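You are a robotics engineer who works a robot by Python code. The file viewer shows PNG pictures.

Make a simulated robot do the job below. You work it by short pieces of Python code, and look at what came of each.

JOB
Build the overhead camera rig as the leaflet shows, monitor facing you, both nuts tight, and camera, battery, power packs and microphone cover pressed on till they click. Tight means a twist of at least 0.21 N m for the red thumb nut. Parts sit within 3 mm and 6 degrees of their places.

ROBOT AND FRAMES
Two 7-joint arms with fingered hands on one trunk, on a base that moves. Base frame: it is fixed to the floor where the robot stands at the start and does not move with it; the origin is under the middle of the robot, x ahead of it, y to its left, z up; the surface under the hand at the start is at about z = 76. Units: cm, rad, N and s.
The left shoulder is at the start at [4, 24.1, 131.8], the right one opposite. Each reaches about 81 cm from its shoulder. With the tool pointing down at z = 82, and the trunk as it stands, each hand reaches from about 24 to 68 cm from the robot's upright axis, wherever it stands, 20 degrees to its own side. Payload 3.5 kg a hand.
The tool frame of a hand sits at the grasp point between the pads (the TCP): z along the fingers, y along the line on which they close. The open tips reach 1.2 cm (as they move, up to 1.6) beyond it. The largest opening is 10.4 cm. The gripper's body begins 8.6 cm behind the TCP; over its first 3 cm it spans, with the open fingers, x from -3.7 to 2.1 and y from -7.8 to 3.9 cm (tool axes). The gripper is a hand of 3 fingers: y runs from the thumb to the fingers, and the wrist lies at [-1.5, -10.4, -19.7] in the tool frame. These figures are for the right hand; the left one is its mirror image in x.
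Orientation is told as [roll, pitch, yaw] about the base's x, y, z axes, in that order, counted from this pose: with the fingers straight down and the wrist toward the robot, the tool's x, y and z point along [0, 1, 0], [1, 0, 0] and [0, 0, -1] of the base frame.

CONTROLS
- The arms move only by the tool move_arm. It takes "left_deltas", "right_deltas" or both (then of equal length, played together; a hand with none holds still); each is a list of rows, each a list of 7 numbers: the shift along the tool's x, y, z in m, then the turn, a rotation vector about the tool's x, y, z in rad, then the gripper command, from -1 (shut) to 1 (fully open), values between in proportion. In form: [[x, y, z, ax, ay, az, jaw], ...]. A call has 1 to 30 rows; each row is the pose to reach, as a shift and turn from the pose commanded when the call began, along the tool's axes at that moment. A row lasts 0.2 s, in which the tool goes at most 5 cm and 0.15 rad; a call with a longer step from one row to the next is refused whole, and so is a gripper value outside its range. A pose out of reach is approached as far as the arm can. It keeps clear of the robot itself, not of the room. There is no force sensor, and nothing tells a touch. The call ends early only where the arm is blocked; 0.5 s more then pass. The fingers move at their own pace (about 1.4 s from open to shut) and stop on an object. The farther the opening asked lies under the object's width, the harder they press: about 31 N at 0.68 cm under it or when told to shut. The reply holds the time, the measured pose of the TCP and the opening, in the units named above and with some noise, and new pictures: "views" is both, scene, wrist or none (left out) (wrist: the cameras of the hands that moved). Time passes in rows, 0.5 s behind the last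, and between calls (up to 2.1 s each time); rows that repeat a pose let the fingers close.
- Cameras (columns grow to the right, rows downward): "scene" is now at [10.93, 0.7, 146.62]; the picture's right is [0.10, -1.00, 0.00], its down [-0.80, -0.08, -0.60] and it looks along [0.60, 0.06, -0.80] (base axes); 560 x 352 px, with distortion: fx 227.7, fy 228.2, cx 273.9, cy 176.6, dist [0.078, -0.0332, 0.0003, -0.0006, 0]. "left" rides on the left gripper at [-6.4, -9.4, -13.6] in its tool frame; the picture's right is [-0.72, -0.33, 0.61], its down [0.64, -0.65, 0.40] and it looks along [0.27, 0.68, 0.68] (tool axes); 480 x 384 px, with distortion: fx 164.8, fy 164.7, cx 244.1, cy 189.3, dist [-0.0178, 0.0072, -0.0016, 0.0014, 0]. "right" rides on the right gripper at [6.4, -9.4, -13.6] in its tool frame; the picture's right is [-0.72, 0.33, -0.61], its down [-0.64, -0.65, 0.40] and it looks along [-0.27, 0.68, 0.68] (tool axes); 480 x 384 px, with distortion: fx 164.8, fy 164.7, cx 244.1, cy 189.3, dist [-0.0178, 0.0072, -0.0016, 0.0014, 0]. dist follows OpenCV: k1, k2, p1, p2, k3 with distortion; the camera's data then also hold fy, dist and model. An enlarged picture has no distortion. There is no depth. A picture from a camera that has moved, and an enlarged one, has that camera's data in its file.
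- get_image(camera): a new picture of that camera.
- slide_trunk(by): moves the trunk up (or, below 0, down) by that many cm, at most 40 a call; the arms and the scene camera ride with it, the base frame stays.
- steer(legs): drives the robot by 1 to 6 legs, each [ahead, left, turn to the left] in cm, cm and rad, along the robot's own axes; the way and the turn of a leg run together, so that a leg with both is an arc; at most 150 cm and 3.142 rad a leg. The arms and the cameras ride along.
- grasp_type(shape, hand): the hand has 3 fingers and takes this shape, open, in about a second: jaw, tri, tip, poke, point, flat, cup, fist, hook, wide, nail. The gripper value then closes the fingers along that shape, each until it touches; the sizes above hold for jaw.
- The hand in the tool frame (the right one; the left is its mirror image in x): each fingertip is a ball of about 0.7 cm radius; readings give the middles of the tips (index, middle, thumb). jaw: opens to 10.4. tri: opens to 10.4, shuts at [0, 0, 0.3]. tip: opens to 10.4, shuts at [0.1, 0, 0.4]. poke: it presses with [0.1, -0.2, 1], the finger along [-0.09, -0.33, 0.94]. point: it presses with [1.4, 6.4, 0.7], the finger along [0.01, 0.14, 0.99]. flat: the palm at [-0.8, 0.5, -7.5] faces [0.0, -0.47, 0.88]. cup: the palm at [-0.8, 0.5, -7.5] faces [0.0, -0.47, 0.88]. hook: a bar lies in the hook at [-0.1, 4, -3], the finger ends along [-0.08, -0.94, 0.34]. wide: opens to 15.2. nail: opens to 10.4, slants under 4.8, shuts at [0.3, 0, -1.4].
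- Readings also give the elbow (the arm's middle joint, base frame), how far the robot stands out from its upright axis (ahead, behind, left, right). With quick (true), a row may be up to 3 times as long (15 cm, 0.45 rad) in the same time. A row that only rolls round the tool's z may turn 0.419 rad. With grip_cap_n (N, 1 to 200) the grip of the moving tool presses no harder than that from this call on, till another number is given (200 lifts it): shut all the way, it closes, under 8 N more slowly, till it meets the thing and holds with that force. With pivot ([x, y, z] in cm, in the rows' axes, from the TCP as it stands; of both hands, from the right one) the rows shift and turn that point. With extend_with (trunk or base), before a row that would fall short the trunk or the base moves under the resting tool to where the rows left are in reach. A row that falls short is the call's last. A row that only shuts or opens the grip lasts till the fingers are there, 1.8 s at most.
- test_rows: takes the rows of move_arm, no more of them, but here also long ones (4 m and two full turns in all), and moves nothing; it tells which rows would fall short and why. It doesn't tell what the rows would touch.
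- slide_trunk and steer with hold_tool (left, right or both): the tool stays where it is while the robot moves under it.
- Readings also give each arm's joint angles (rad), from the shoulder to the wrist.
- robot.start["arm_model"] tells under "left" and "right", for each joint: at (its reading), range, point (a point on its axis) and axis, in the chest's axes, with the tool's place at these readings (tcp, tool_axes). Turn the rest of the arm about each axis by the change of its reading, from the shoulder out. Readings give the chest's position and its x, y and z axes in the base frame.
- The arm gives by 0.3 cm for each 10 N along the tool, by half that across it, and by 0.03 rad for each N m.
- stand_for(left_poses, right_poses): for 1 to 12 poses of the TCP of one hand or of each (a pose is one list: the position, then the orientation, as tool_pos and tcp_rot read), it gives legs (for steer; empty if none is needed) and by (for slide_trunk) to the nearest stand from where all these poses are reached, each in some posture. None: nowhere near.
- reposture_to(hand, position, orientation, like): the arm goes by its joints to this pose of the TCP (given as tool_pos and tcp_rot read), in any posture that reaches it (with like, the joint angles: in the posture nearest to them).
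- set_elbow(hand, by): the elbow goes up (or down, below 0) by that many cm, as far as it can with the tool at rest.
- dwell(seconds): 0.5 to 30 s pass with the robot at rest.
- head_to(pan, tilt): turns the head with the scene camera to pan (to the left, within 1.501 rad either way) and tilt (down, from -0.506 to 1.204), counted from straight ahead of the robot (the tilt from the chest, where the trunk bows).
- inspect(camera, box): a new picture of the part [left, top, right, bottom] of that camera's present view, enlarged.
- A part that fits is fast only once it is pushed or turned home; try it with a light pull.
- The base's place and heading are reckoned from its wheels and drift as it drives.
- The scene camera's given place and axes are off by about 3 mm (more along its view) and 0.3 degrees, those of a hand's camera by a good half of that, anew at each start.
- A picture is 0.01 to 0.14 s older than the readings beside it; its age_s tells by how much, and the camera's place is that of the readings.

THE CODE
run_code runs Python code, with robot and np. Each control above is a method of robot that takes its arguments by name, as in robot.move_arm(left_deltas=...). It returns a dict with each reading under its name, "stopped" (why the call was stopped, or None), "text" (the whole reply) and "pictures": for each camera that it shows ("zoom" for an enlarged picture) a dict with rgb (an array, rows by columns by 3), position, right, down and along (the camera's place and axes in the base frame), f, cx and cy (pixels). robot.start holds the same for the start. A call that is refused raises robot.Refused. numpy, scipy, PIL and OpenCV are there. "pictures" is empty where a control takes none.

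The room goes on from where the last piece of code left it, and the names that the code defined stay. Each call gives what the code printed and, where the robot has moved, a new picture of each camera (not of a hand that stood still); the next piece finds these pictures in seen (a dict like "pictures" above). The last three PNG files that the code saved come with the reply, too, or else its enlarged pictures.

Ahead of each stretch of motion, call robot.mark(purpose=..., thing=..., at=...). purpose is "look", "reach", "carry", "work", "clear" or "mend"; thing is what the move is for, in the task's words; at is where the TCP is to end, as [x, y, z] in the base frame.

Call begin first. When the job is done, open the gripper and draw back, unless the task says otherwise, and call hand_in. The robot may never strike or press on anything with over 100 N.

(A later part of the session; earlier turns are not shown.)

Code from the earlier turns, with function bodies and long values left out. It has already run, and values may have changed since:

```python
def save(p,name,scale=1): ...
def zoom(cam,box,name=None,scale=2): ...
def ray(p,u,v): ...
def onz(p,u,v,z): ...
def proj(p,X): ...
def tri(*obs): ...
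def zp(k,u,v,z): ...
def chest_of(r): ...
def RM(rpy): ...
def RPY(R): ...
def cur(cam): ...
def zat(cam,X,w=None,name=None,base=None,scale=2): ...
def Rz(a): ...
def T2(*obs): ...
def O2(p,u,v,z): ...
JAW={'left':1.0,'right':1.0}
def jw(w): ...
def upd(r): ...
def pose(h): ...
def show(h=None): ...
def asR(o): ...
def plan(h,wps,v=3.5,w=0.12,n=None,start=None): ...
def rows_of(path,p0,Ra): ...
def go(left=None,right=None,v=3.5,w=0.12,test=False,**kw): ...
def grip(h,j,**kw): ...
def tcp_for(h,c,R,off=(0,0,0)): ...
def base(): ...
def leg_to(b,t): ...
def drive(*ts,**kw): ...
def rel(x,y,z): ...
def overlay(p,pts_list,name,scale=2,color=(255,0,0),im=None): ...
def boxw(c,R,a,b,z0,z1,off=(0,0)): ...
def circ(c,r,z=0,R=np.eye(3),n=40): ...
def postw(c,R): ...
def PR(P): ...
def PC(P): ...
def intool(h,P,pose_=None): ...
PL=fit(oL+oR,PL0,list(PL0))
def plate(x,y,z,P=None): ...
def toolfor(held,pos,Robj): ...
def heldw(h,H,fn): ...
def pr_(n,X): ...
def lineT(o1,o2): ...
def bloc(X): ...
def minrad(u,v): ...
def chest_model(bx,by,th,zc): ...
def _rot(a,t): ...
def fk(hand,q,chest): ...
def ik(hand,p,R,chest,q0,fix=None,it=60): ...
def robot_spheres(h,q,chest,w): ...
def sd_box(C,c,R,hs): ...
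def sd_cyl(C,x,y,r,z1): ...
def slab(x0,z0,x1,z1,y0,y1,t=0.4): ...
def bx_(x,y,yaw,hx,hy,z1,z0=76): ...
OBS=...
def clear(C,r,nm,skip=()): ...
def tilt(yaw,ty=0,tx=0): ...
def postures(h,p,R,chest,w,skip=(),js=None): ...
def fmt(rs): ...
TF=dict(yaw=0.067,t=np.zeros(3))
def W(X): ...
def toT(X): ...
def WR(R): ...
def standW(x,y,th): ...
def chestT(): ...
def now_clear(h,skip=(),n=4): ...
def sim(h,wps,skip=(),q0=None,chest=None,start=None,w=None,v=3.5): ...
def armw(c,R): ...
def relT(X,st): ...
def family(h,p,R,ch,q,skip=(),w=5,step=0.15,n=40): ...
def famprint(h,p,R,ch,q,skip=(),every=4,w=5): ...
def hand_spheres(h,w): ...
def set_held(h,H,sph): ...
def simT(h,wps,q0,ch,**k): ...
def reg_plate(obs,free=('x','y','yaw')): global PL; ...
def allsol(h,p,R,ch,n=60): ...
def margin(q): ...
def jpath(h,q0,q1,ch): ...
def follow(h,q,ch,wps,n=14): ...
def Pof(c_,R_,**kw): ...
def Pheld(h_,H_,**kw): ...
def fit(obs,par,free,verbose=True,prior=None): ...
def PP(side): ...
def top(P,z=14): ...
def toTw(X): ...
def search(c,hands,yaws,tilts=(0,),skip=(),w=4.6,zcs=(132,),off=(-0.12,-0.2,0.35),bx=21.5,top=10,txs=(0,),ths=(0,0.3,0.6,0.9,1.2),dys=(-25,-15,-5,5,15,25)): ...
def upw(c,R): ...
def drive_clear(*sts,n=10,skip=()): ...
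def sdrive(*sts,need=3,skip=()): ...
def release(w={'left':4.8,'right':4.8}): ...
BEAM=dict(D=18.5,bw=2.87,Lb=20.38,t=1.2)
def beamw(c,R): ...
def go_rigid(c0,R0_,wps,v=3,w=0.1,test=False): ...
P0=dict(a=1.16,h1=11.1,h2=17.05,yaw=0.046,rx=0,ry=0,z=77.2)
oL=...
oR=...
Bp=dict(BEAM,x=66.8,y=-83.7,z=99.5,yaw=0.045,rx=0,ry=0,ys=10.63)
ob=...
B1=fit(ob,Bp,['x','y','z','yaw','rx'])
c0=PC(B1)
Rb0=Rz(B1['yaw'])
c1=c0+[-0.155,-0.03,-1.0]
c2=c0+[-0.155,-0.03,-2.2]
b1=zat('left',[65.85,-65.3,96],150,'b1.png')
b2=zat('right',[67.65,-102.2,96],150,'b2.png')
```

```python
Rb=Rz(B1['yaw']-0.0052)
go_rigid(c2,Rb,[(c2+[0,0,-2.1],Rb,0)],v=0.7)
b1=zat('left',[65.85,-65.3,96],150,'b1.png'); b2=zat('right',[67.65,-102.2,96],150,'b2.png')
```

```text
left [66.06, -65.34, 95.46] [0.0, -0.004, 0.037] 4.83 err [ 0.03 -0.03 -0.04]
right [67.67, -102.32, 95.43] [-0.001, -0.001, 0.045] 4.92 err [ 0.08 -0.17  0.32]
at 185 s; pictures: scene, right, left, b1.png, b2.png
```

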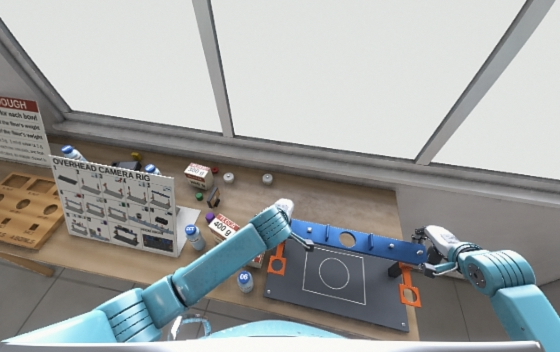

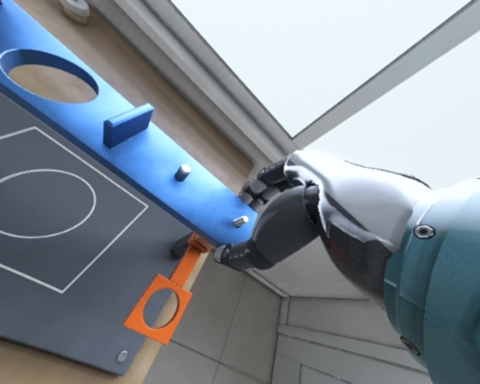

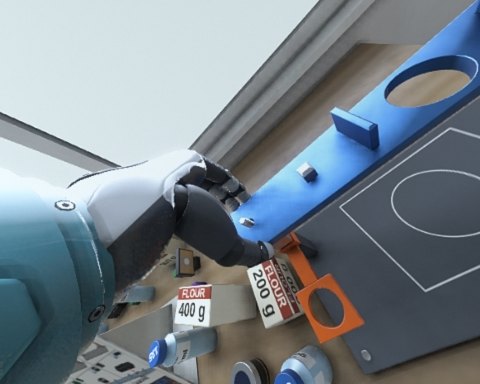

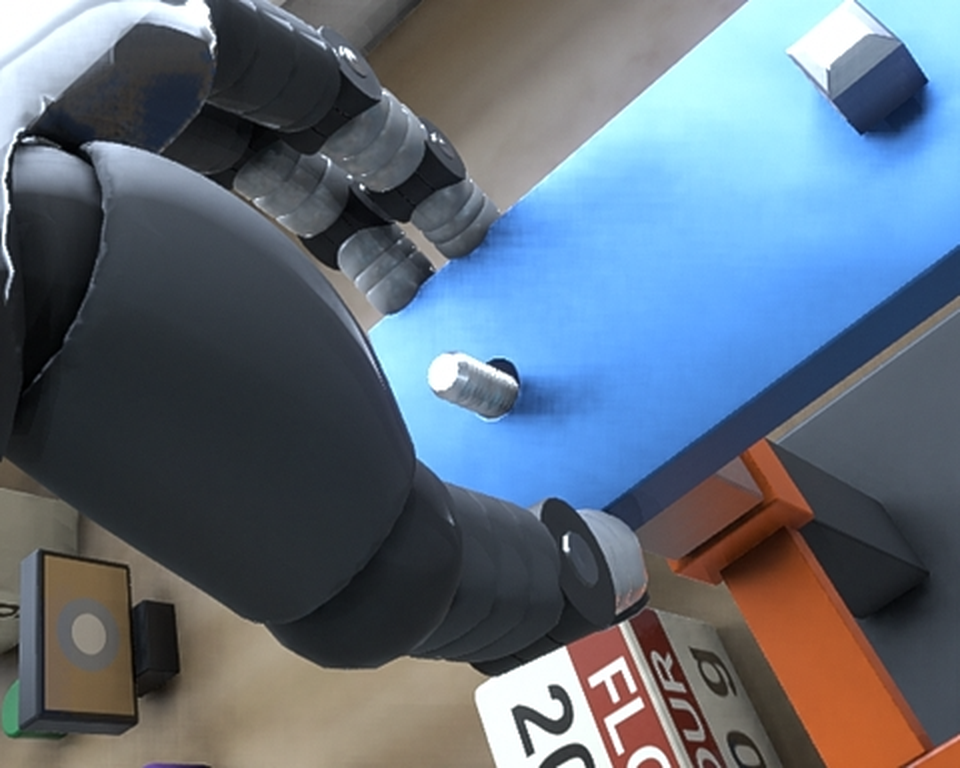

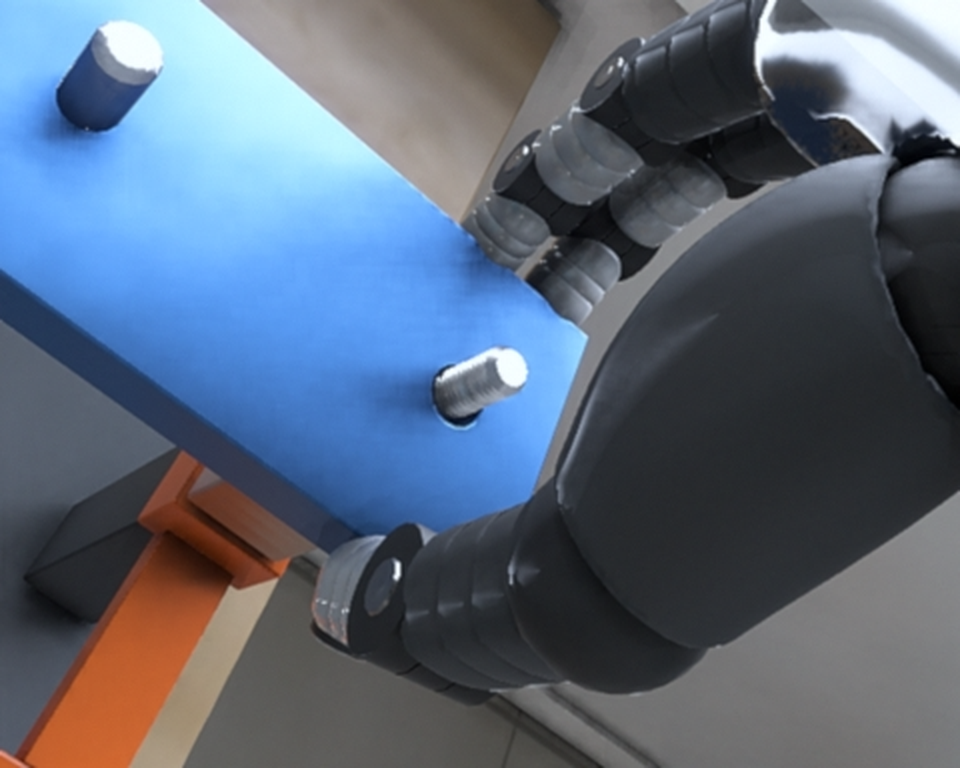

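```python
ob=[(b1,'0,D,0',496,389),(b1,'bw,Lb,0',366,331),(b1,['bw,5,0','bw,20,0'],748,0),(b1,['-bw,5,0','-bw,20,0'],958,243),(b1,['-bw,5,0','-bw,20,0'],603,508),
(b2,'0,-D,0',457,396),(b2,'bw,-Lb,0',588,335),(b2,['bw,-5,0','bw,-20,0'],201,0),(b2,['-bw,-5,0','-bw,-20,0'],0,268),(b2,['-bw,-5,0','-bw,-20,0'],360,535)]
B2=fit(ob,Bp,['x','y','z','yaw','rx'])
hl=PC(B2)+PR(B2)@[0,18.5,0]; hr_=PC(B2)+PR(B2)@[0,-18.5,0]; print(hl,hr_)
for z in (96.6,96.8,97.0): print(z,O2(b1,445,373,z).round(2),O2(b2,511,368,z).round(2))
print(OBS)
```

```text
x=66.622(0.02) y=-83.665(0.041) z=95.622(0.029) yaw=0.040(0.002) rx=-0.002(0.003) | rms 0.030 max 0.06@0
[ 65.887 -65.179  95.591] [  67.357 -102.15    95.652]
96.6 [ 66.  -65.   96.6] [  67.76 -102.34   96.6 ]
96.8 [ 65.85 -65.11  96.8 ] [  67.6  -102.24   96.8 ]
97.0 [ 65.71 -65.22  97.  ] [  67.45 -102.14   97.  ]
{'leaflet': ('box', [60.099999999999994, -13.099999999999998, 89.6], array([[ 0.862,  0.   ,  0.507],
       [ 0.   ,  1.   ,  0.   ],
       [-0.507,  0.   ,  0.862]]), [0.4, 21.2, np.float64(15.195394038984315)]), 'support': ('box', [66.0, -13.5, 84.25], array([[ 0.84 ,  0.   , -0.542],
       [ 0.   ,  1.   ,  0.   ],
       [ 0.542,  0.   ,  0.84 ]]), [0.4, 12.5, np.float64(9.222933372848358)]), 'udon': ('box', [86.75, 59.15, 89.25], array([[ 0.869,  0.   ,  0.494],
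       [ 0.   ,  1.   ,  0.   ],
       [-0.494,  0.   ,  0.869]]), [0.4, 20.85, np.float64(14.66714014387263)]), 'sill': ('box', [100, -70, 84.9], array([[ 1., -0.,  0.],
       [ 0.,  1.,  0.],
       [ 0.,  0.,  1.]]), [5.1, 125, 1.3000000000000043]), 'wall': ('box', [108, 0, 43.0], array([[ 1., -0.,  0.],
       [ 0.,  1.,  0.],
       [ 0.,  0.,  1.]]), [9.5, 300, 43.0]), 'window': ('box', [110, 0, 168.0], array([[ 1., -0.,  0.],
       [ 0.,  1.,  0.],
       [ 0.,  0.,  1.]]), [9.6, 300, 82.0]), 'b180': ('cyl', 79, 19, 2.1, 92.2), 'b150': ('cyl', 78.2, -14.1, 2.1, 90.7), 'b135': ('cyl', 57.7, -40.7, 2.1, 89), 'b60': ('cyl', 68.6, -59.6, 2.1, 83.5), 'b90': ('cyl', 48.6, -60.6, 2.1, 86), 'fl300': ('box', [84, -29.2, 81.1], array([[ 0.995,  0.1  ,  0.   ],
       [-0.1  ,  0.995,  0.   ],
       [ 0.   ,  0.   ,  1.   ]]), [2.7, 4.4, 5.100000000000001]), 'fl400': ('box', [61.3, -49.15, 81.8], array([[ 0.929,  0.371,  0.   ],
       [-0.371,  0.929,  0.   ],
       [ 0.   ,  0.   ,  1.   ]]), [2.95, 4.1, 5.799999999999997]), 'fl200': ('box', [58.6, -59.6, 79.15], array([[ 1., -0.,  0.],
       [ 0.,  1.,  0.],
       [ 0.,  0.,  1.]]), [4.5, 2.9, 3.1499999999999986]), 'cam': ('box', [83.9, 5.9, 77.95], array([[ 0.97 , -0.243,  0.   ],
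       [ 0.243,  0.97 ,  0.   ],
       [ 0.   ,  0.   ,  1.   ]]), [2.75, 5.4, 1.9500000000000028]), 'batt': ('box', [91.4, 5, 77.95], array([[ 0.997,  0.08 ,  0.   ],
       [-0.08 ,  0.997,  0.   ],
       [ 0.   ,  0.   ,  1.   ]]), [0.75, 1.6, 1.9500000000000028]), 'mon': ('box', [75.9, -38, 79.15], array([[ 0.994,  0.11 ,  0.   ],
       [-0.11 ,  0.994,  0.   ],
       [ 0.   ,  0.   ,  1.   ]]), [3.6, 1, 3.1499999999999986]), 'pack1': ('cyl', 76.6, -31.2, 1.4, 79), 'pack2': ('cyl', 79.3, -5.5, 1.4, 79), 'lamp2': ('cyl', 87.6, -40.4, 2.2, 80), 'lamp1': ('cyl', 90.5, -57.4, 2.2, 80), 'cover': ('cyl', 68.3, -39.6, 1.6, 79.7), 'postL': ('box', [61.7, -68.9, 86.5], array([[ 1., -0.,  0.],
       [ 0.,  1.,  0.],
       [ 0.,  0.,  1.]]), [1.3, 1.3, 10.5]), 'postR': ('box', [61.7, -105.9, 86.5], array([[ 1., -0.,  0.],
       [ 0.,  1.,  0.],
       [ 0.,  0.,  1.]]), [1.3, 1.3, 10.5]), 'nut1': ('cyl', 80.1, 28.8, 1.6, 77.5), 'armL': ('box', [56.5, -68.9, 87.15], array([[ 1., -0.,  0.],
       [ 0.,  1.,  0.],
       [ 0.,  0.,  1.]]), [6.2, 2.4, 1.1499999999999986]), 'armR': ('box', [56.5, -105.9, 87.15], array([[ 1., -0.,  0.],
       [ 0.,  1.,  0.],
       [ 0.,  0.,  1.]]), [6.2, 2.4, 1.1499999999999986])}
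at 185 s; pictures: none, as the robot has not moved
```

```python
print(TF, toT(hl), toT(hr_))
OBS['beam']=('box',[61.7,-87.4,95.0],np.eye(3),[2.9,20.4,0.6]); OBS['walls']=('box',[61.7,-87.4,96.8],np.eye(3),[2.0,11.5,1.3])
s1=zat('scene',W(np.array([90,-36,77])) if W.__code__.co_argcount==1 else W(90,-36,77),93,'s1.png')
```

```text
{'yaw': np.float64(0.04625602963046566), 't': array([1.157, 0.721, 0.   ])} [ 61.614 -68.823  95.591] [  61.373 -105.822   95.652]
at 185 s; pictures: s1.png
```

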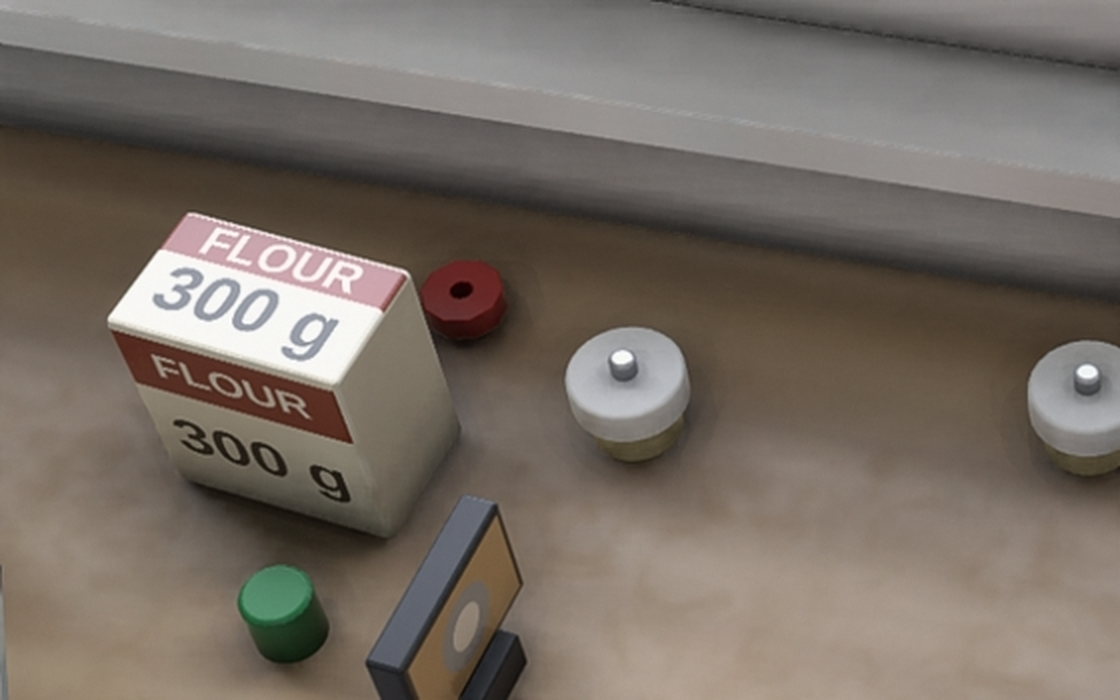

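```python
print('nut2',toT(O2(s1,461,290,77.35)), 'fl300 top',[toT(O2(s1,u,v,86.2)).round(1) for u,v in((189,212),(410,270),(335,388),(107,320))],'bottom',[toT(O2(s1,u,v,76.15)).round(1) for u,v in((387,539),(460,430),(188,480))])
print('lamp2',toT(O2(s1,622,356,81)),'pack1',toT(O2(s1,276,596,78.8)))
print(np.linalg.norm(O2(s1,421,290,77.35)-O2(s1,503,296,77.35)))
n2=np.array([91.8,-32.6,76.85])
search(n2,['right'],[np.pi/2,np.pi/2-0.25,np.pi/2-0.5],tilts=(0,0.12,-0.12),zcs=(122,127,132),w=5.2,ths=(0.6,0.9,1.2),dys=(-25,-15,-5,5))
```

```text
nut2 [ 91.926 -31.705  77.35 ] fl300 top [array([ 86.7, -25.4,  86.2]), array([ 85.7, -34.1,  86.2]), array([ 80.3, -33.6,  86.2]), array([ 81.5, -24.8,  86.2])] bottom [array([ 81. , -32.7,  76.2]), array([ 86.3, -33.6,  76.2]), array([ 82. , -24.5,  76.2])]
lamp2 [ 87.376 -40.389  81.   ] pack1 [ 76.307 -31.136  78.8  ]
3.2396239823055923
right 1.57 0 0 hand hits (-0.1, 'sill', 'hand')
right 1.57 0.12 0 hand hits (-1.2, 'sill', 'hand')
right 1.57 -0.12 0 hand (1.1, 'sill', 'hand')
      ((4.5, 'window', 'wrist'), (21.5, -43, 0.9, 122), [0.55, 0.82, -0.3, 0.97, 1.42, -0.96, -1.18])
      ((4.8, 'window', 'wrist'), (21.5, -33, 0.9, 122), [0.29, 1.05, -0.3, 1.06, 1.78, -0.88, -1.35])
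right 1.32 0 0 hand hits (-0.2, 'sill', 'hand')
right 1.32 0.12 0 hand hits (-1.2, 'sill', 'hand')
right 1.32 -0.12 0 hand (0.5, 'sill', 'hand')
      ((7.2, 'sill', 'wrist'), (21.5, -38, 0.6, 122), [0.82, 0.46, -0.3, 0.79, 1.03, -0.98, -1.06])
      ((7.2, 'sill', 'wrist'), (21.5, -28, 0.6, 122), [0.66, 0.68, -0.3, 0.93, 1.26, -1.0, -1.15])
right 1.07 0 0 hand hits (-0.8, 'sill', 'hand')
right 1.07 0.12 0 hand hits (-1.5, 'sill', 'hand')
right 1.07 -0.12 0 hand hits (-0.5, 'sill', 'hand')
at 185 s; pictures: none, as the robot has not moved
```

```python
n2=np.array([91.9,-32.2,76.85])
OBS['fl300']=('box',[83.7,-29.2,81.1],Rz(-0.11),[2.7,4.4,5.1])
for yaw in (1.45,1.57,1.7):
  for ty in (-0.12,-0.18,-0.24,-0.3):
    R=tilt(yaw,ty); p=tcp_for('right',n2,R,(-0.12,-0.2,0.35)); s=hand_spheres('right',5.2)
    print(yaw,ty,[min(clear(p+[0,0,dz]+s[:,:3]@R.T,s[:,3],['hand']*(len(s)-3)+['cam']*3)[i] for dz in(0,3,6,10,15,20)) for i in (0,1)])
search(n2,['right'],[1.5],tilts=(-0.2,),zcs=(122,126,130),w=5.2,ths=(0.6,0.75,0.9,1.05),dys=(-30,-25,-20,-15,-10))
show()
```

```text
1.45 -0.12 [(0.8, 'sill', 'hand'), (1.7, 'lamp2', 'hand')]
1.45 -0.18 [(0.9, 'sill', 'hand'), (1.6, 'fl300', 'hand')]
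1.45 -0.24 [(0.9, 'sill', 'hand'), (1.5, 'lamp2', 'hand')]
1.45 -0.3 [(0.3, 'fl300', 'hand'), (1.4, 'lamp2', 'hand')]
1.57 -0.12 [(1.0, 'sill', 'hand'), (1.8, 'lamp2', 'hand')]
1.57 -0.18 [(1.3, 'sill', 'hand'), (1.7, 'lamp2', 'hand')]
1.57 -0.24 [(1.1, 'fl300', 'hand'), (1.6, 'lamp2', 'hand')]
1.57 -0.3 [(0.5, 'fl300', 'hand'), (1.4, 'lamp2', 'hand')]
1.7 -0.12 [(0.9, 'sill', 'hand'), (2.1, 'lamp2', 'hand')]
1.7 -0.18 [(1.4, 'sill', 'hand'), (1.8, 'fl300', 'hand')]
1.7 -0.24 [(1.3, 'fl300', 'hand'), (1.8, 'lamp2', 'hand')]
1.7 -0.3 [(0.7, 'fl300', 'hand'), (1.6, 'lamp2', 'hand')]
right 1.5 -0.2 0 hand (1.1, 'sill', 'hand')
      ((6.8, 'sill', 'wrist'), (21.5, -32, 0.6, 122), [0.74, 0.57, -0.3, 0.86, 1.2, -1.02, -1.33])
      ((6.9, 'sill', 'wrist'), (21.5, -27, 0.6, 122), [0.67, 0.68, -0.3, 0.9, 1.32, -1.03, -1.39])
left [66.06, -65.34, 95.46] [0.0, -0.004, 0.037] w 4.83 q [0.332, 0.045, -0.958, 1.552, -0.171, -1.225, 0.803] el [33.88, -46.35, 114.54]
right [67.67, -102.32, 95.43] [-0.001, -0.001, 0.045] w 4.92 q [-0.424, 0.532, 0.14, 1.976, 0.318, -0.935, 0.374] el [30.67, -112.17, 117.98]
t 185.1 base [26.44, -72.06, 0.249] chest [27.06, -72.05, 142.85] out [46.9, 24.0, 30.7, 46.1]
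at 185 s; pictures: none, as the robot has not moved
```

```python
Rn2=tilt(1.62,-0.2); pn2=tcp_for('right',n2,Rn2,(-0.12,-0.2,0.35))
for th in (0.6,0.7,0.8):
  for by in (-38,-33,-28):
    for zc in (122,126):
        ch=chest_model(21.5,by,th,zc); q=ik('right',pn2,Rn2,ch,np.array([0.7,0.6,-0.3,0.9,1.2,-1.0,-1.3]),fix=(2,-0.2))
        if q is None: print(th,by,zc,None); continue
        C,r_,nm=robot_spheres('right',q,ch,5.2); k=[i for i,n in enumerate(nm) if n not in('hand','cam')]
        print(th,by,zc,q.round(2),round(margin(q),2),clear(C[k],r_[k],[nm[i] for i in k])[:2])
print([j['range'] for j in robot.start['arm_model']['right']['joints']] if 'joints' in robot.start['arm_model']['right'] else robot.start['arm_model']['right'])
```

```text
0.6 -38 122 [ 0.9   0.4  -0.2   0.61  1.06 -1.08 -1.52] 0.57 [(6.0, 'window', 'wrist'), (6.2, 'sill', 'wrist')]
0.6 -38 126 None
0.6 -33 122 [ 0.81  0.51 -0.2   0.73  1.15 -1.12 -1.53] 0.69 [(6.0, 'window', 'wrist'), (6.2, 'sill', 'wrist')]
0.6 -33 126 None
0.6 -28 122 [ 0.74  0.61 -0.2   0.78  1.26 -1.15 -1.57] 0.74 [(6.1, 'window', 'wrist'), (6.3, 'sill', 'wrist')]
0.6 -28 126 None
0.7 -38 122 [ 0.73  0.56 -0.2   0.84  1.16 -1.08 -1.4 ] 0.8 [(5.7, 'window', 'wrist'), (6.2, 'sill', 'wrist')]
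0.7 -38 126 [ 0.87  0.46 -0.2   0.4   1.2  -0.97 -1.69] 0.36 [(6.4, 'sill', 'wrist'), (6.4, 'window', 'wrist')]
0.7 -33 122 [ 0.63  0.67 -0.2   0.91  1.28 -1.09 -1.44] 0.87 [(5.8, 'window', 'wrist'), (6.2, 'sill', 'wrist')]
0.7 -33 126 [ 0.74  0.57 -0.2   0.57  1.29 -1.02 -1.67] 0.53 [(6.3, 'sill', 'wrist'), (6.3, 'window', 'wrist')]
0.7 -28 122 [ 0.55  0.78 -0.2   0.93  1.42 -1.09 -1.51] 0.9 [(5.9, 'window', 'wrist'), (6.2, 'sill', 'wrist')]
0.7 -28 126 [ 0.66  0.67 -0.2   0.62  1.4  -1.05 -1.72] 0.58 [(6.4, 'sill', 'wrist'), (6.4, 'window', 'wrist')]
0.8 -38 122 [ 0.56  0.72 -0.2   0.99  1.3  -1.02 -1.32] 0.95 [(5.6, 'window', 'wrist'), (6.2, 'sill', 'wrist')]
0.8 -38 126 [ 0.64  0.62 -0.2   0.7   1.3  -0.97 -1.53] 0.67 [(6.0, 'window', 'wrist'), (6.2, 'sill', 'wrist')]
0.8 -33 122 [ 0.45  0.84 -0.2   1.03  1.45 -1.   -1.38] 1.0 [(5.7, 'window', 'wrist'), (6.2, 'sill', 'wrist')]
0.8 -33 126 [ 0.53  0.73 -0.2   0.77  1.43 -0.98 -1.57] 0.74 [(6.1, 'window', 'wrist'), (6.3, 'sill', 'wrist')]
0.8 -28 122 [ 0.34  0.95 -0.2   1.04  1.63 -0.97 -1.48] 1.0 [(5.9, 'window', 'wrist'), (6.2, 'sill', 'wrist')]
0.8 -28 126 [ 0.44  0.82 -0.2   0.78  1.58 -0.99 -1.66] 0.75 [(6.3, 'sill', 'wrist'), (6.3, 'window', 'wrist')]
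{'at': [0.46705, 0.33091, -0.43249, 2.20383, 0.19879, -1.84254, 0.55973], 'range': [[-1.15192, 2.96706], [-0.40143, 2.56563], [-2.56563, 2.56563], [0.03491, 2.51327], [-2.86234, 2.86234], [-2.00713, 2.00713], [-3.00197, 3.00197]], 'point': [[2.0, -17.35, 0.0], [2.0, -24.05, 0.0], [5.85, -26.99, -7.64], [17.35, -32.71, -24.64], [23.84, -28.23, -19.6], [32.37, -18.54, -5.76], [35.92, -18.54, -9.96]], 'axis': [[0.0, -1.0, 0.0], [-0.8929, 0.0, -0.4502], [0.4258, -0.3249, -0.8445], [0.2414, -0.8587, 0.4521], [0.4511, 0.5117, 0.7312], [0.4064, -0.8472, 0.3423], [0.6444, 0.0002, -0.7647]], 'slides': [False, False, False, False, False, False, False], 'tcp': [43.88, -17.03, -24.88], 'tool_axes': [[-0.0003, 1.0, -0.0001], [0.9985, 0.0004, 0.0544], [0.0544, -0.0001, -0.9985]]}
at 185 s; pictures: none, as the robot has not moved
```

```python
stN2=(21.5,-35,0.8)
def curT():
    b=base(); return np.r_[toT([b[0],b[1],0])[:2],b[2]-TF['yaw']]
def pre(XT,RT,st):
    """pose now (base frame) that becomes the T pose (XT,RT) once the base stands at st"""
    return rel(*relT(XT,st)), Rz(base()[2]-st[2])@asR(RT)
pr,Rr=pre([87.5,-33.5,110],Rn2,stN2)
pl0,Rl0=pose('left'); pr0,Rr0=pose('right')
print(toT(pr),RPY(Rr),curT())
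JAW['left']=JAW['right']=jw(7.4)
wl=[(pl0+[0,0,5],None,jw(7.4)),(rel(40,18,112),RM([0,0,base()[2]+0.1]),jw(5.2))]
wr=[(pr0+[0,0,5],None,jw(7.4)),(pr,Rr,jw(5.2))]
sim('left',wl,skip=('beam','postL')); sim('right',wr,skip=('beam','postR'))
go(left=wl,right=wr,test=True)
JAW['left']=JAW['right']=-1
```

```text
[  77.308 -109.749  110.   ] [-0.2    0.     1.069] [ 21.891 -73.872   0.203]
sim left end q [ 0.28  0.39 -0.48  2.28  0.1  -1.79  0.69] [(5.9, 'walls', 'hand', [62.0, -69.0, 96.0]), (7.0, 'armL', 'hand', [62.0, -69.0, 96.0]), (13.4, 'b60', 'hand', [62.0, -69.0, 96.0]), (13.4, 'b90', 'hand', [62.0, -69.0, 96.0])]
sim right end q [ 0.34  1.07 -0.24  1.46  1.46 -1.06 -0.96] [(6.1, 'walls', 'hand', [62.0, -106.0, 96.0]), (7.0, 'armR', 'hand', [62.0, -106.0, 96.0]), (19.5, 'window', 'hand', [77.0, -110.0, 110.0]), (27.2, 'sill', 'hand', [77.0, -110.0, 110.0])]
13 rows: every row is in reach
left fingertips at the last pose, as now bent (base frame): [[63.8, -44.2, 111.5], [63.3, -42.5, 111.5], [57.3, -45.9, 111.6]]
right fingertips at the last pose, as now bent (base frame): [[84.4, -102.5, 109.3], [86.0, -103.2, 109.6], [81.7, -108.5, 109.5]]
at 185 s; pictures: scene
```

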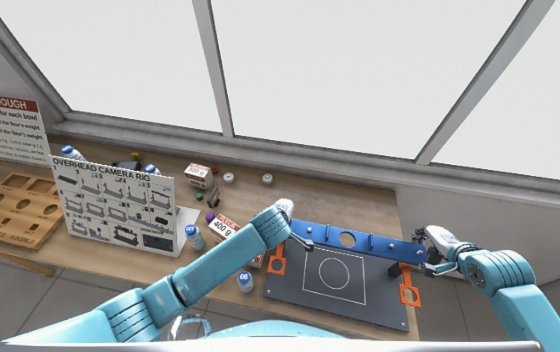

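```python
robot.mark(purpose='clear',thing='blue beam',at=pr.round(1).tolist())
release({'left':7.4,'right':7.4})
pl0,Rl0=pose('left'); pr0,Rr0=pose('right')
wl=[(pl0+[0,0,5],None,jw(7.4)),(rel(40,18,112),RM([0,0,base()[2]+0.1]),jw(5.2))]
wr=[(pr0+[0,0,5],None,jw(7.4)),(pr,Rr,jw(5.2))]
go(left=wl,right=wr); show()
drive_clear(stN2); drive_clear((18,-55,0.8),stN2)
s1=zat('scene',plate(0,0,17),220,'s1.png')
```

```text
{'left': (7.51, [66.0, -65.2, 95.42]), 'right': (7.51, [67.58, -102.38, 95.16])}
left at [60.63, -44.87, 111.83] [-0.004, -0.004, 0.351] w 5.22 err [-0.14 -0.11 -0.17]
right at [83.45, -105.14, 110.04] [-0.198, 0.0, 1.059] w 5.21 err [-0.01  0.2   0.04]
left [60.63, -44.87, 111.83] [-0.004, -0.004, 0.351] w 5.22 q [0.305, 0.445, -0.52, 2.279, 0.133, -1.775, 0.756] el [29.92, -34.1, 116.55]
right [83.45, -105.14, 110.04] [-0.198, 0.0, 1.059] w 5.21 q [0.335, 1.047, -0.215, 1.464, 1.431, -1.08, -0.941] el [48.68, -117.75, 129.04]
t 189.8 base [26.44, -72.06, 0.249] chest [27.07, -72.05, 142.88] out [52.6, 24.0, 42.8, 58.3]
drive clear (8.9, 'window', 'hand', 'right') max base x 24.6
drive clear (9.4, 'window', 'wrist', 'right') max base x 22.0
at 190 s; pictures: scene, right, left, s1.png
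```

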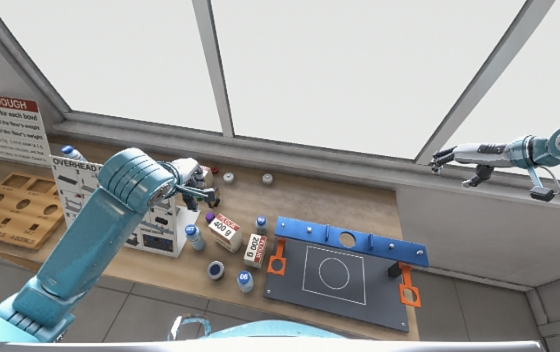

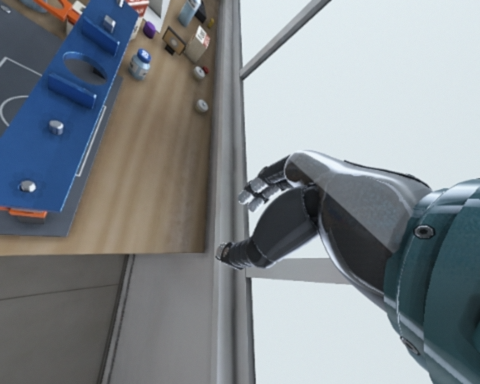

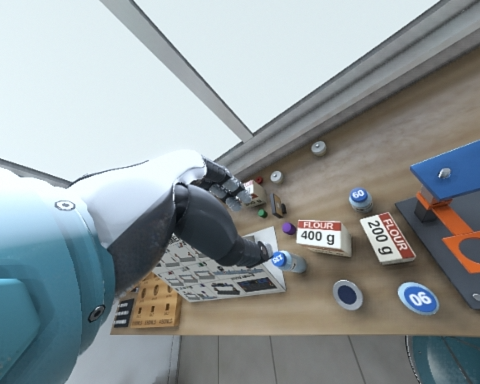

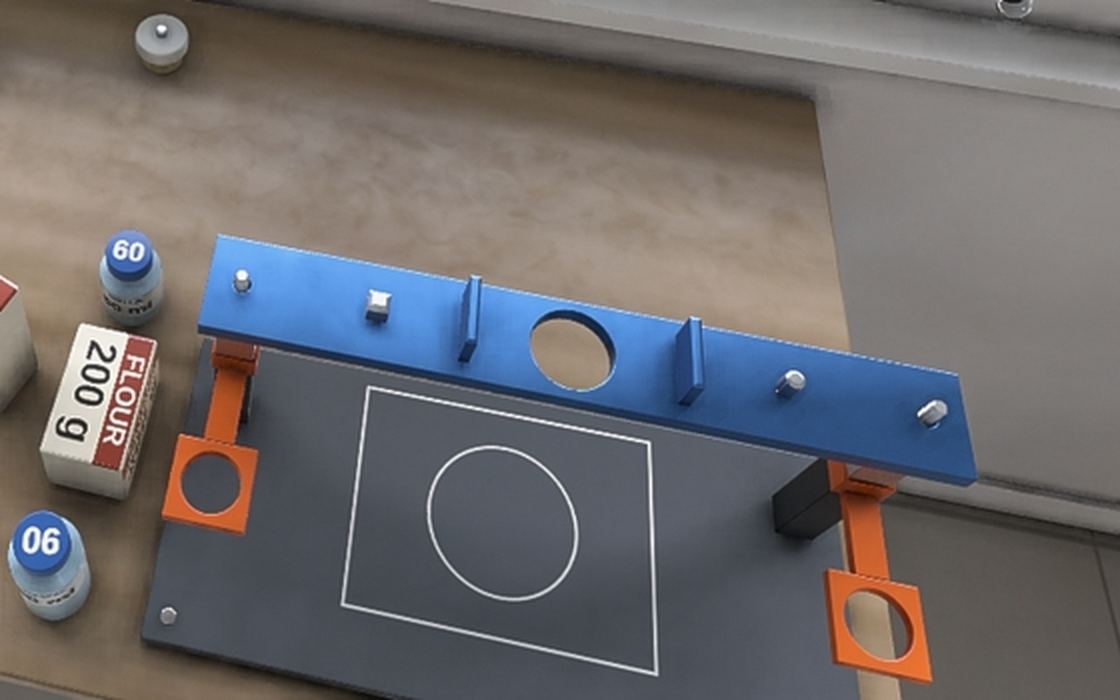

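```python
a1=zat('left',W([85,-38,78]),110,'a1.png'); a2=zat('left',W([50,-50,78]),80,'a2.png'); a3=zat('right',W([92,-50,80]),110,'a3.png')
```

```text
at 190 s; pictures: a1.png, a2.png, a3.png
```

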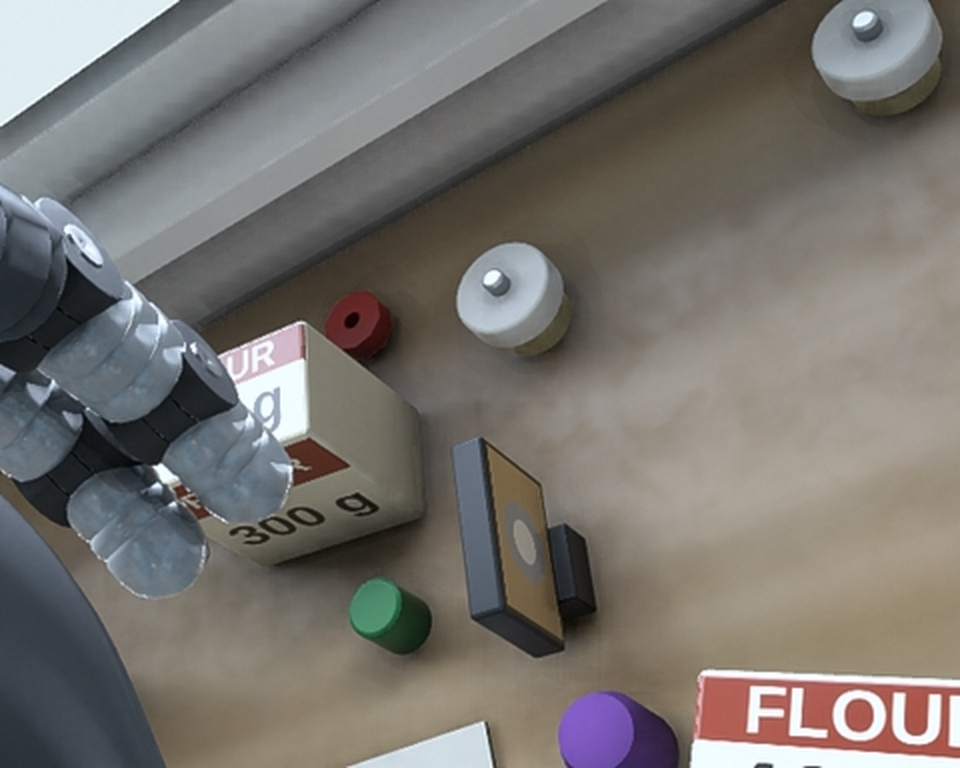

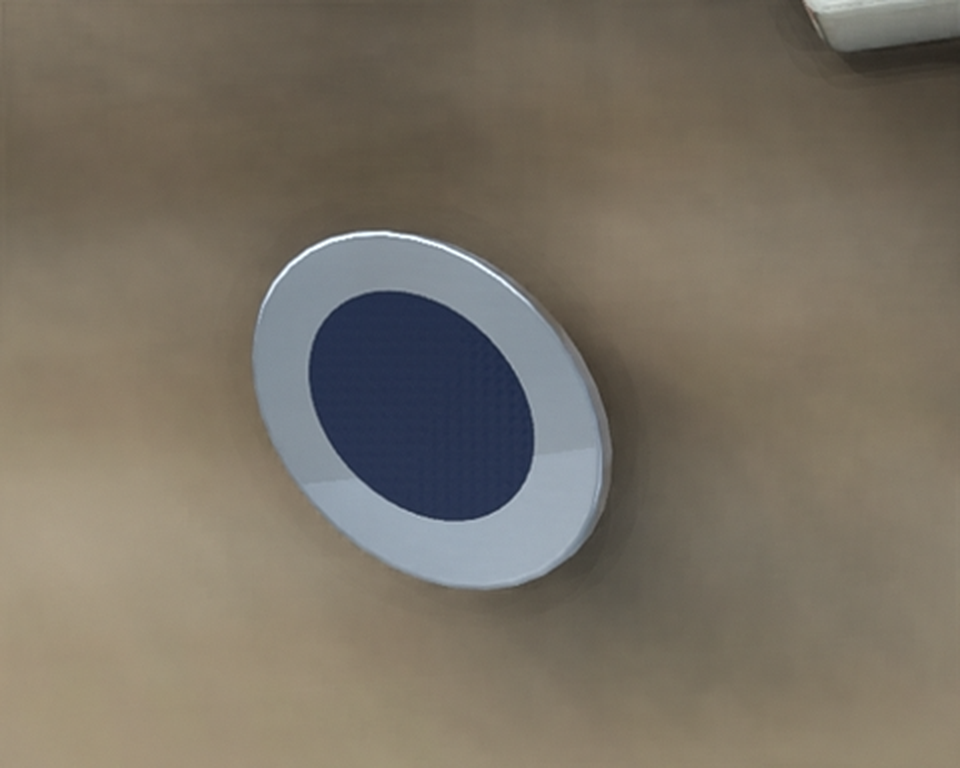

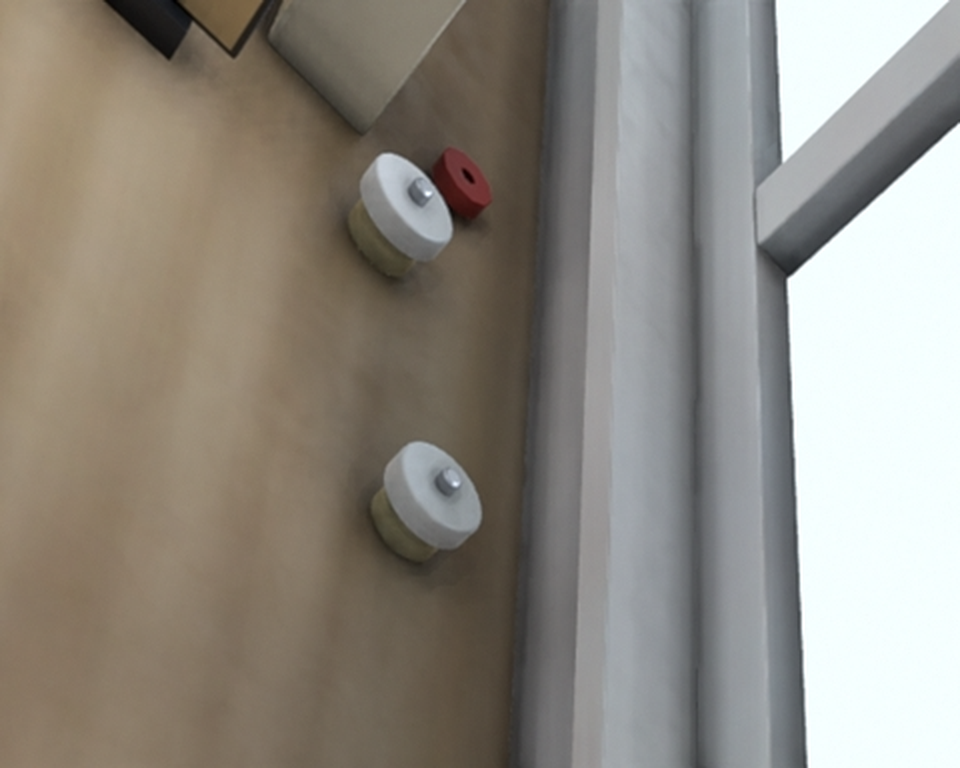

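```python
for nm_,o in dict(nut2=((a1,351,320),(a3,468,175)),lamp2=((a1,493,279),(a3,426,190)),lamp1=((a1,864,22),(a3,454,480))).items():
    X=T2(*o); print(nm_,toT(X if not isinstance(X,tuple) else X[0]))
def line2(pa,A,pb,B):
    na=np.cross(*[np.array(ray(pa,u/2,v/2)).reshape(-1)[-3:] for u,v in A]); nb=np.cross(*[np.array(ray(pb,u/2,v/2)).reshape(-1)[-3:] for u,v in B])
    out=[]
    for y in(-30,-55):
        ey=Rz(TF['yaw'])@[0,1,0]
        out.append(toT(np.linalg.solve(np.array([na,nb,ey]),[na@pa['position'],nb@pb['position'],ey@W([0,y,0])])).round(2))
    return out
print('sill top',line2(a1,((110,262),(535,0)),a3,((622,0),(603,767))))
print('sill bottom',line2(a1,((135,285),(610,0)),a3,((599,0),(572,767))))
print('table back',line2(a1,((205,330),(785,0)),a3,((545,0),(510,767))))
print('lens',toT(O2(a2,421,405,79.5)),toT(O2(a2,421,405,80)))
```

```text
nut2 [ 91.866 -32.311  77.691]
lamp2 [ 88.102 -40.506  80.125]
lamp1 [ 90.889 -57.257  80.108]
sill top [array([ 96.52, -30.  ,  84.55]), array([ 96.11, -55.  ,  84.96])]
sill bottom [array([ 96.86, -30.  ,  82.07]), array([ 96.43, -55.  ,  82.52])]
table back [array([ 97.58, -30.  ,  76.  ]), array([ 97.74, -55.  ,  76.  ])]
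lens [ 49.854 -49.188  79.5  ] [ 49.857 -49.276  80.   ]
at 190 s; pictures: none, as the robot has not moved
```

```python
n2=np.array([91.87,-32.3,76.85]); OBS['lamp2']=('cyl',88.1,-40.5,2.2,80.1); OBS['lamp1']=('cyl',90.9,-57.3,2.2,80.1)
pn2=tcp_for('right',n2,Rn2,(-0.12,-0.2,0.35))
robot.mark(purpose='reach',thing='red thumb nut',at=W(pn2).round(1).tolist())
sdrive((18.5,-54,0.7),stN2); show(); print(curT(),toT(pose('right')[0]),toT(pose('left')[0]))
now_clear('right'); now_clear('left')
```

```text
drive clear (9.4, 'window', 'wrist', 'right') max base x 22.0
left [36.38, 7.6, 111.89] [-0.004, -0.002, 0.958] w 5.22 q [0.309, 0.442, -0.524, 2.278, 0.131, -1.778, 0.756] el [5.04, -1.27, 116.91]
right [89.34, -28.99, 110.05] [-0.199, 0.0, 1.668] w 5.21 q [0.337, 1.047, -0.215, 1.463, 1.433, -1.082, -0.944] el [68.05, -59.46, 128.63]
t 193.1 base [23.59, -34.48, 0.864] chest [24.08, -33.83, 142.92] out [52.7, 24.0, 42.8, 58.2]
left [36.38, 7.6, 111.89] [-0.004, -0.002, 0.958] w 5.22 q [0.309, 0.442, -0.524, 2.278, 0.131, -1.778, 0.756] el [5.04, -1.27, 116.91]
right [89.34, -28.99, 110.05] [-0.199, 0.0, 1.668] w 5.21 q [0.337, 1.047, -0.215, 1.463, 1.433, -1.082, -0.944] el [68.05, -59.46, 128.63]
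t 193.1 base [23.59, -34.48, 0.864] chest [24.08, -33.83, 142.92] out [52.7, 24.0, 42.8, 58.2]
[ 20.781 -36.201   0.818] [ 86.715 -33.757 110.05 ] [ 35.504   5.243 111.89 ]
right clear [(9.9, 'window', 'wrist'), (18.5, 'leaflet', 'hand'), (22.7, 'fl300', 'hand'), (24.1, 'b150', 'hand')] q [0.337, 1.047, -0.215, 1.463, 1.433, -1.082, -0.944]
left clear [(29.1, 'leaflet', 'hand'), (30.6, 'support', 'hand'), (44.2, 'b180', 'hand'), (47.6, 'b150', 'hand')] q [0.309, 0.442, -0.524, 2.278, 0.131, -1.778, 0.756]
at 193 s; pictures: scene, right, left
```

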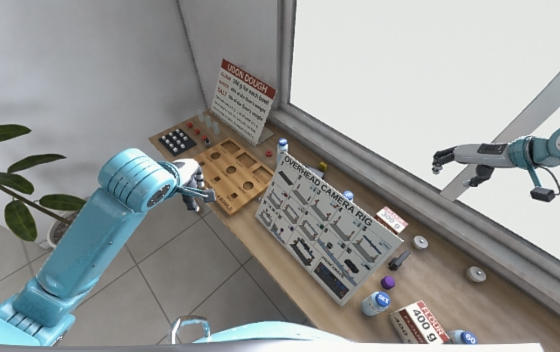

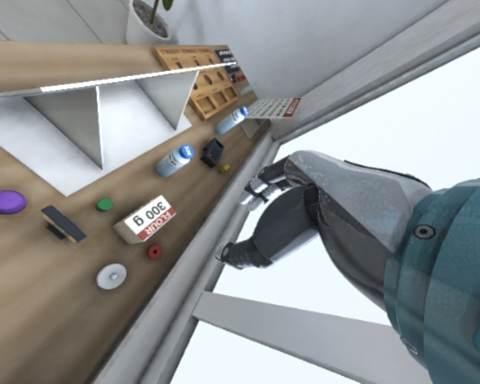

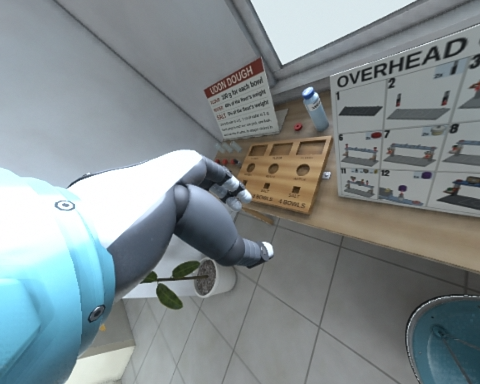

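```python
c1=zat('right',W([91.87,-32.3,77.4]),100,'c1.png')
r=upd(robot.slide_trunk(by=-19)); show(); now_clear('right'); now_clear('left')
c2=zat('right',W([91.87,-32.3,77.4]),120,'c2.png')
```

```text
left [36.31, 7.56, 93.01] [-0.003, -0.002, 0.955] w 5.22 q [0.232, 0.283, -0.396, 2.389, -0.019, -1.833, 0.559] el [7.88, -4.71, 94.98]
right [89.47, -29.03, 91.02] [-0.199, -0.002, 1.668] w 5.21 q [0.216, 1.086, -0.049, 1.592, 1.443, -1.072, -0.913] el [68.38, -59.88, 109.6]
t 196.0 base [23.59, -34.44, 0.864] chest [26.19, -31.57, 123.86] out [52.6, 24.0, 38.0, 58.8]
right clear [(3.7, 'fl300', 'hand'), (7.8, 'postL', 'elbow'), (7.8, 'sill', 'hand'), (8.9, 'beam', 'elbow')] q [0.216, 1.086, -0.049, 1.592, 1.443, -1.072, -0.913]
left clear [(19.4, 'leaflet', 'hand'), (23.3, 'support', 'hand'), (39.0, 'b180', 'hand'), (41.0, 'b135', 'cam')] q [0.232, 0.283, -0.396, 2.389, -0.019, -1.833, 0.559]
at 196 s; pictures: scene, right, left, c1.png, c2.png
```

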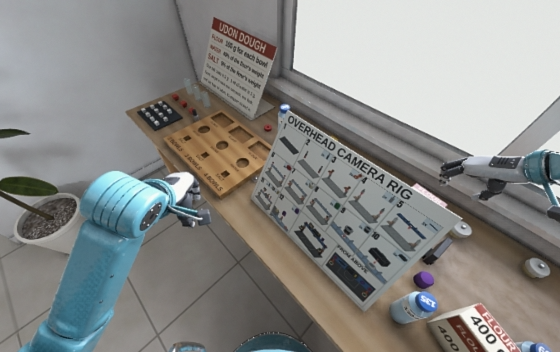

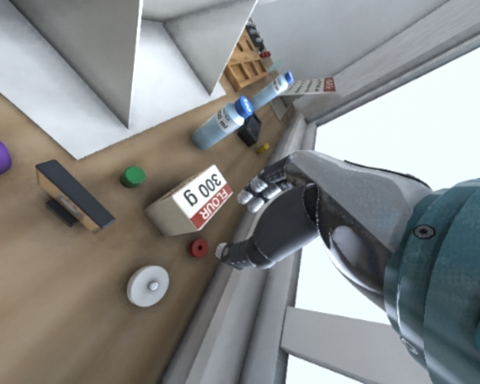

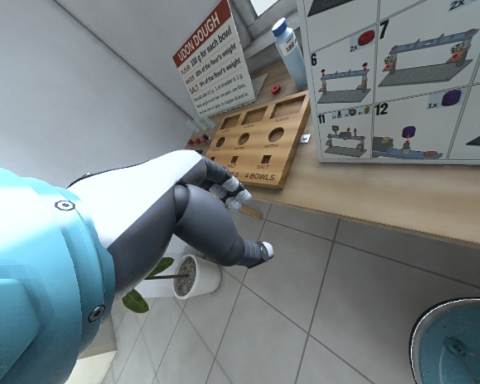

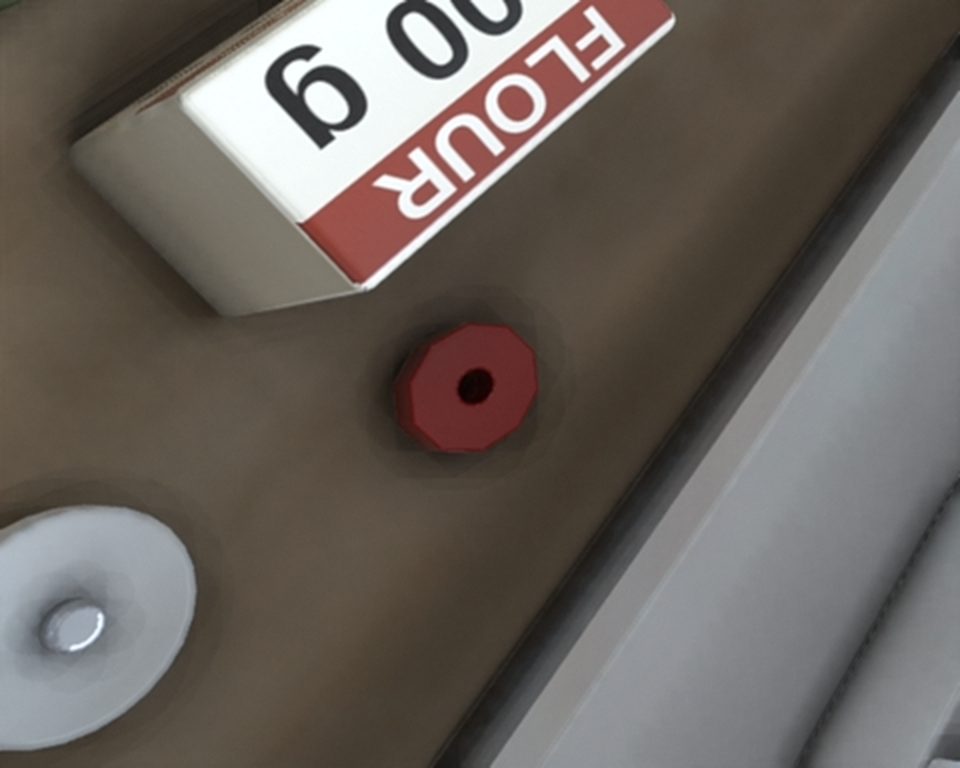

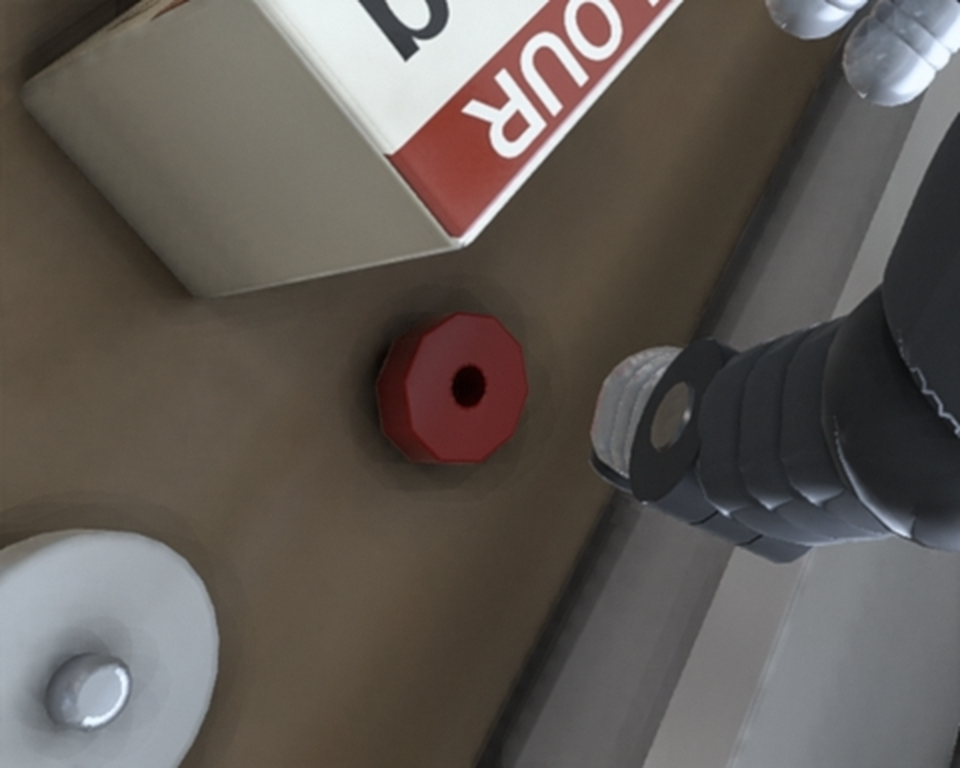

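```python
def vn(k,z='0'): return f'R*np.cos({k}*np.pi/5),R*np.sin({k}*np.pi/5),{z}'
V2=[(459,313),(495,317),(521,345),(528,390),(514,433),(483,461),(445,460),(417,430),(406,385),(423,339)]
V1=[(472,323),(508,326),(533,349),(537,385),(519,424),(484,449),(445,450),(416,422),(410,381),(433,342)]
X0=O2(c2,468,386,77.4); d=O2(c2,*V2[0],77.4)-X0
o=[(c2,vn(-k),*v) for k,v in enumerate(V2)]+[(c1,vn(-k),*v) for k,v in enumerate(V1)]+[(c2,vn(-8,'-t'),376,382),(c2,vn(-7,'-t'),380,425),(c2,vn(-6,'-t'),408,459),(c2,'0,0,0',468,386),(c1,'0,0,0',475,386)]
N2=fit(o,dict(x=X0[0],y=X0[1],z=77.4,yaw=np.arctan2(d[1],d[0]),R=1.6,t=1.2),['x','y','z','yaw','R','t'])
print(toT(PC(N2)), 'hole r',np.linalg.norm(O2(c2,468,364,77.4)-O2(c2,468,408,77.4))/2)
print('flour corners',toT(T2((c1,366,291),(c2,460,247))[0]),toT(T2((c1,225,317),(c2,203,298))[0]),toT(T2((c1,70,150),(c2,21,92))[0]), toT(O2(c1,676,20,86.2)))
print('sill top',line2(c1,((960,122),(527,767)),c2,((807,577),(738,767))))
print('sill bot',line2(c1,((960,68),(492,767)),c2,((722,575),(644,767))))
print('lamp2',toT(T2((c1,77,627),(c2,98,692))[0]))
```

```text
x=94.357(0.019) y=-27.417(0.017) z=77.221(0.047) yaw=2.490(0.004) R=1.576(0.007) t=1.296(0.036) | rms 0.044 max 0.15@21
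[ 91.799 -32.417  77.221] hole r 0.4548057231589849
flour corners [ 86.382 -34.167  84.772] [ 86.177 -34.338  76.314] [ 81.003 -33.449  75.75 ] [ 87.115 -26.012  86.2  ]
sill top [array([ 95.23, -30.  ,  85.56]), array([ 95.25, -55.  ,  85.74])]
sill bot [array([ 95.61, -30.  ,  82.95]), array([ 96.29, -55.  ,  82.52])]
lamp2 [ 87.958 -40.718  79.437]
at 196 s; pictures: none, as the robot has not moved
```

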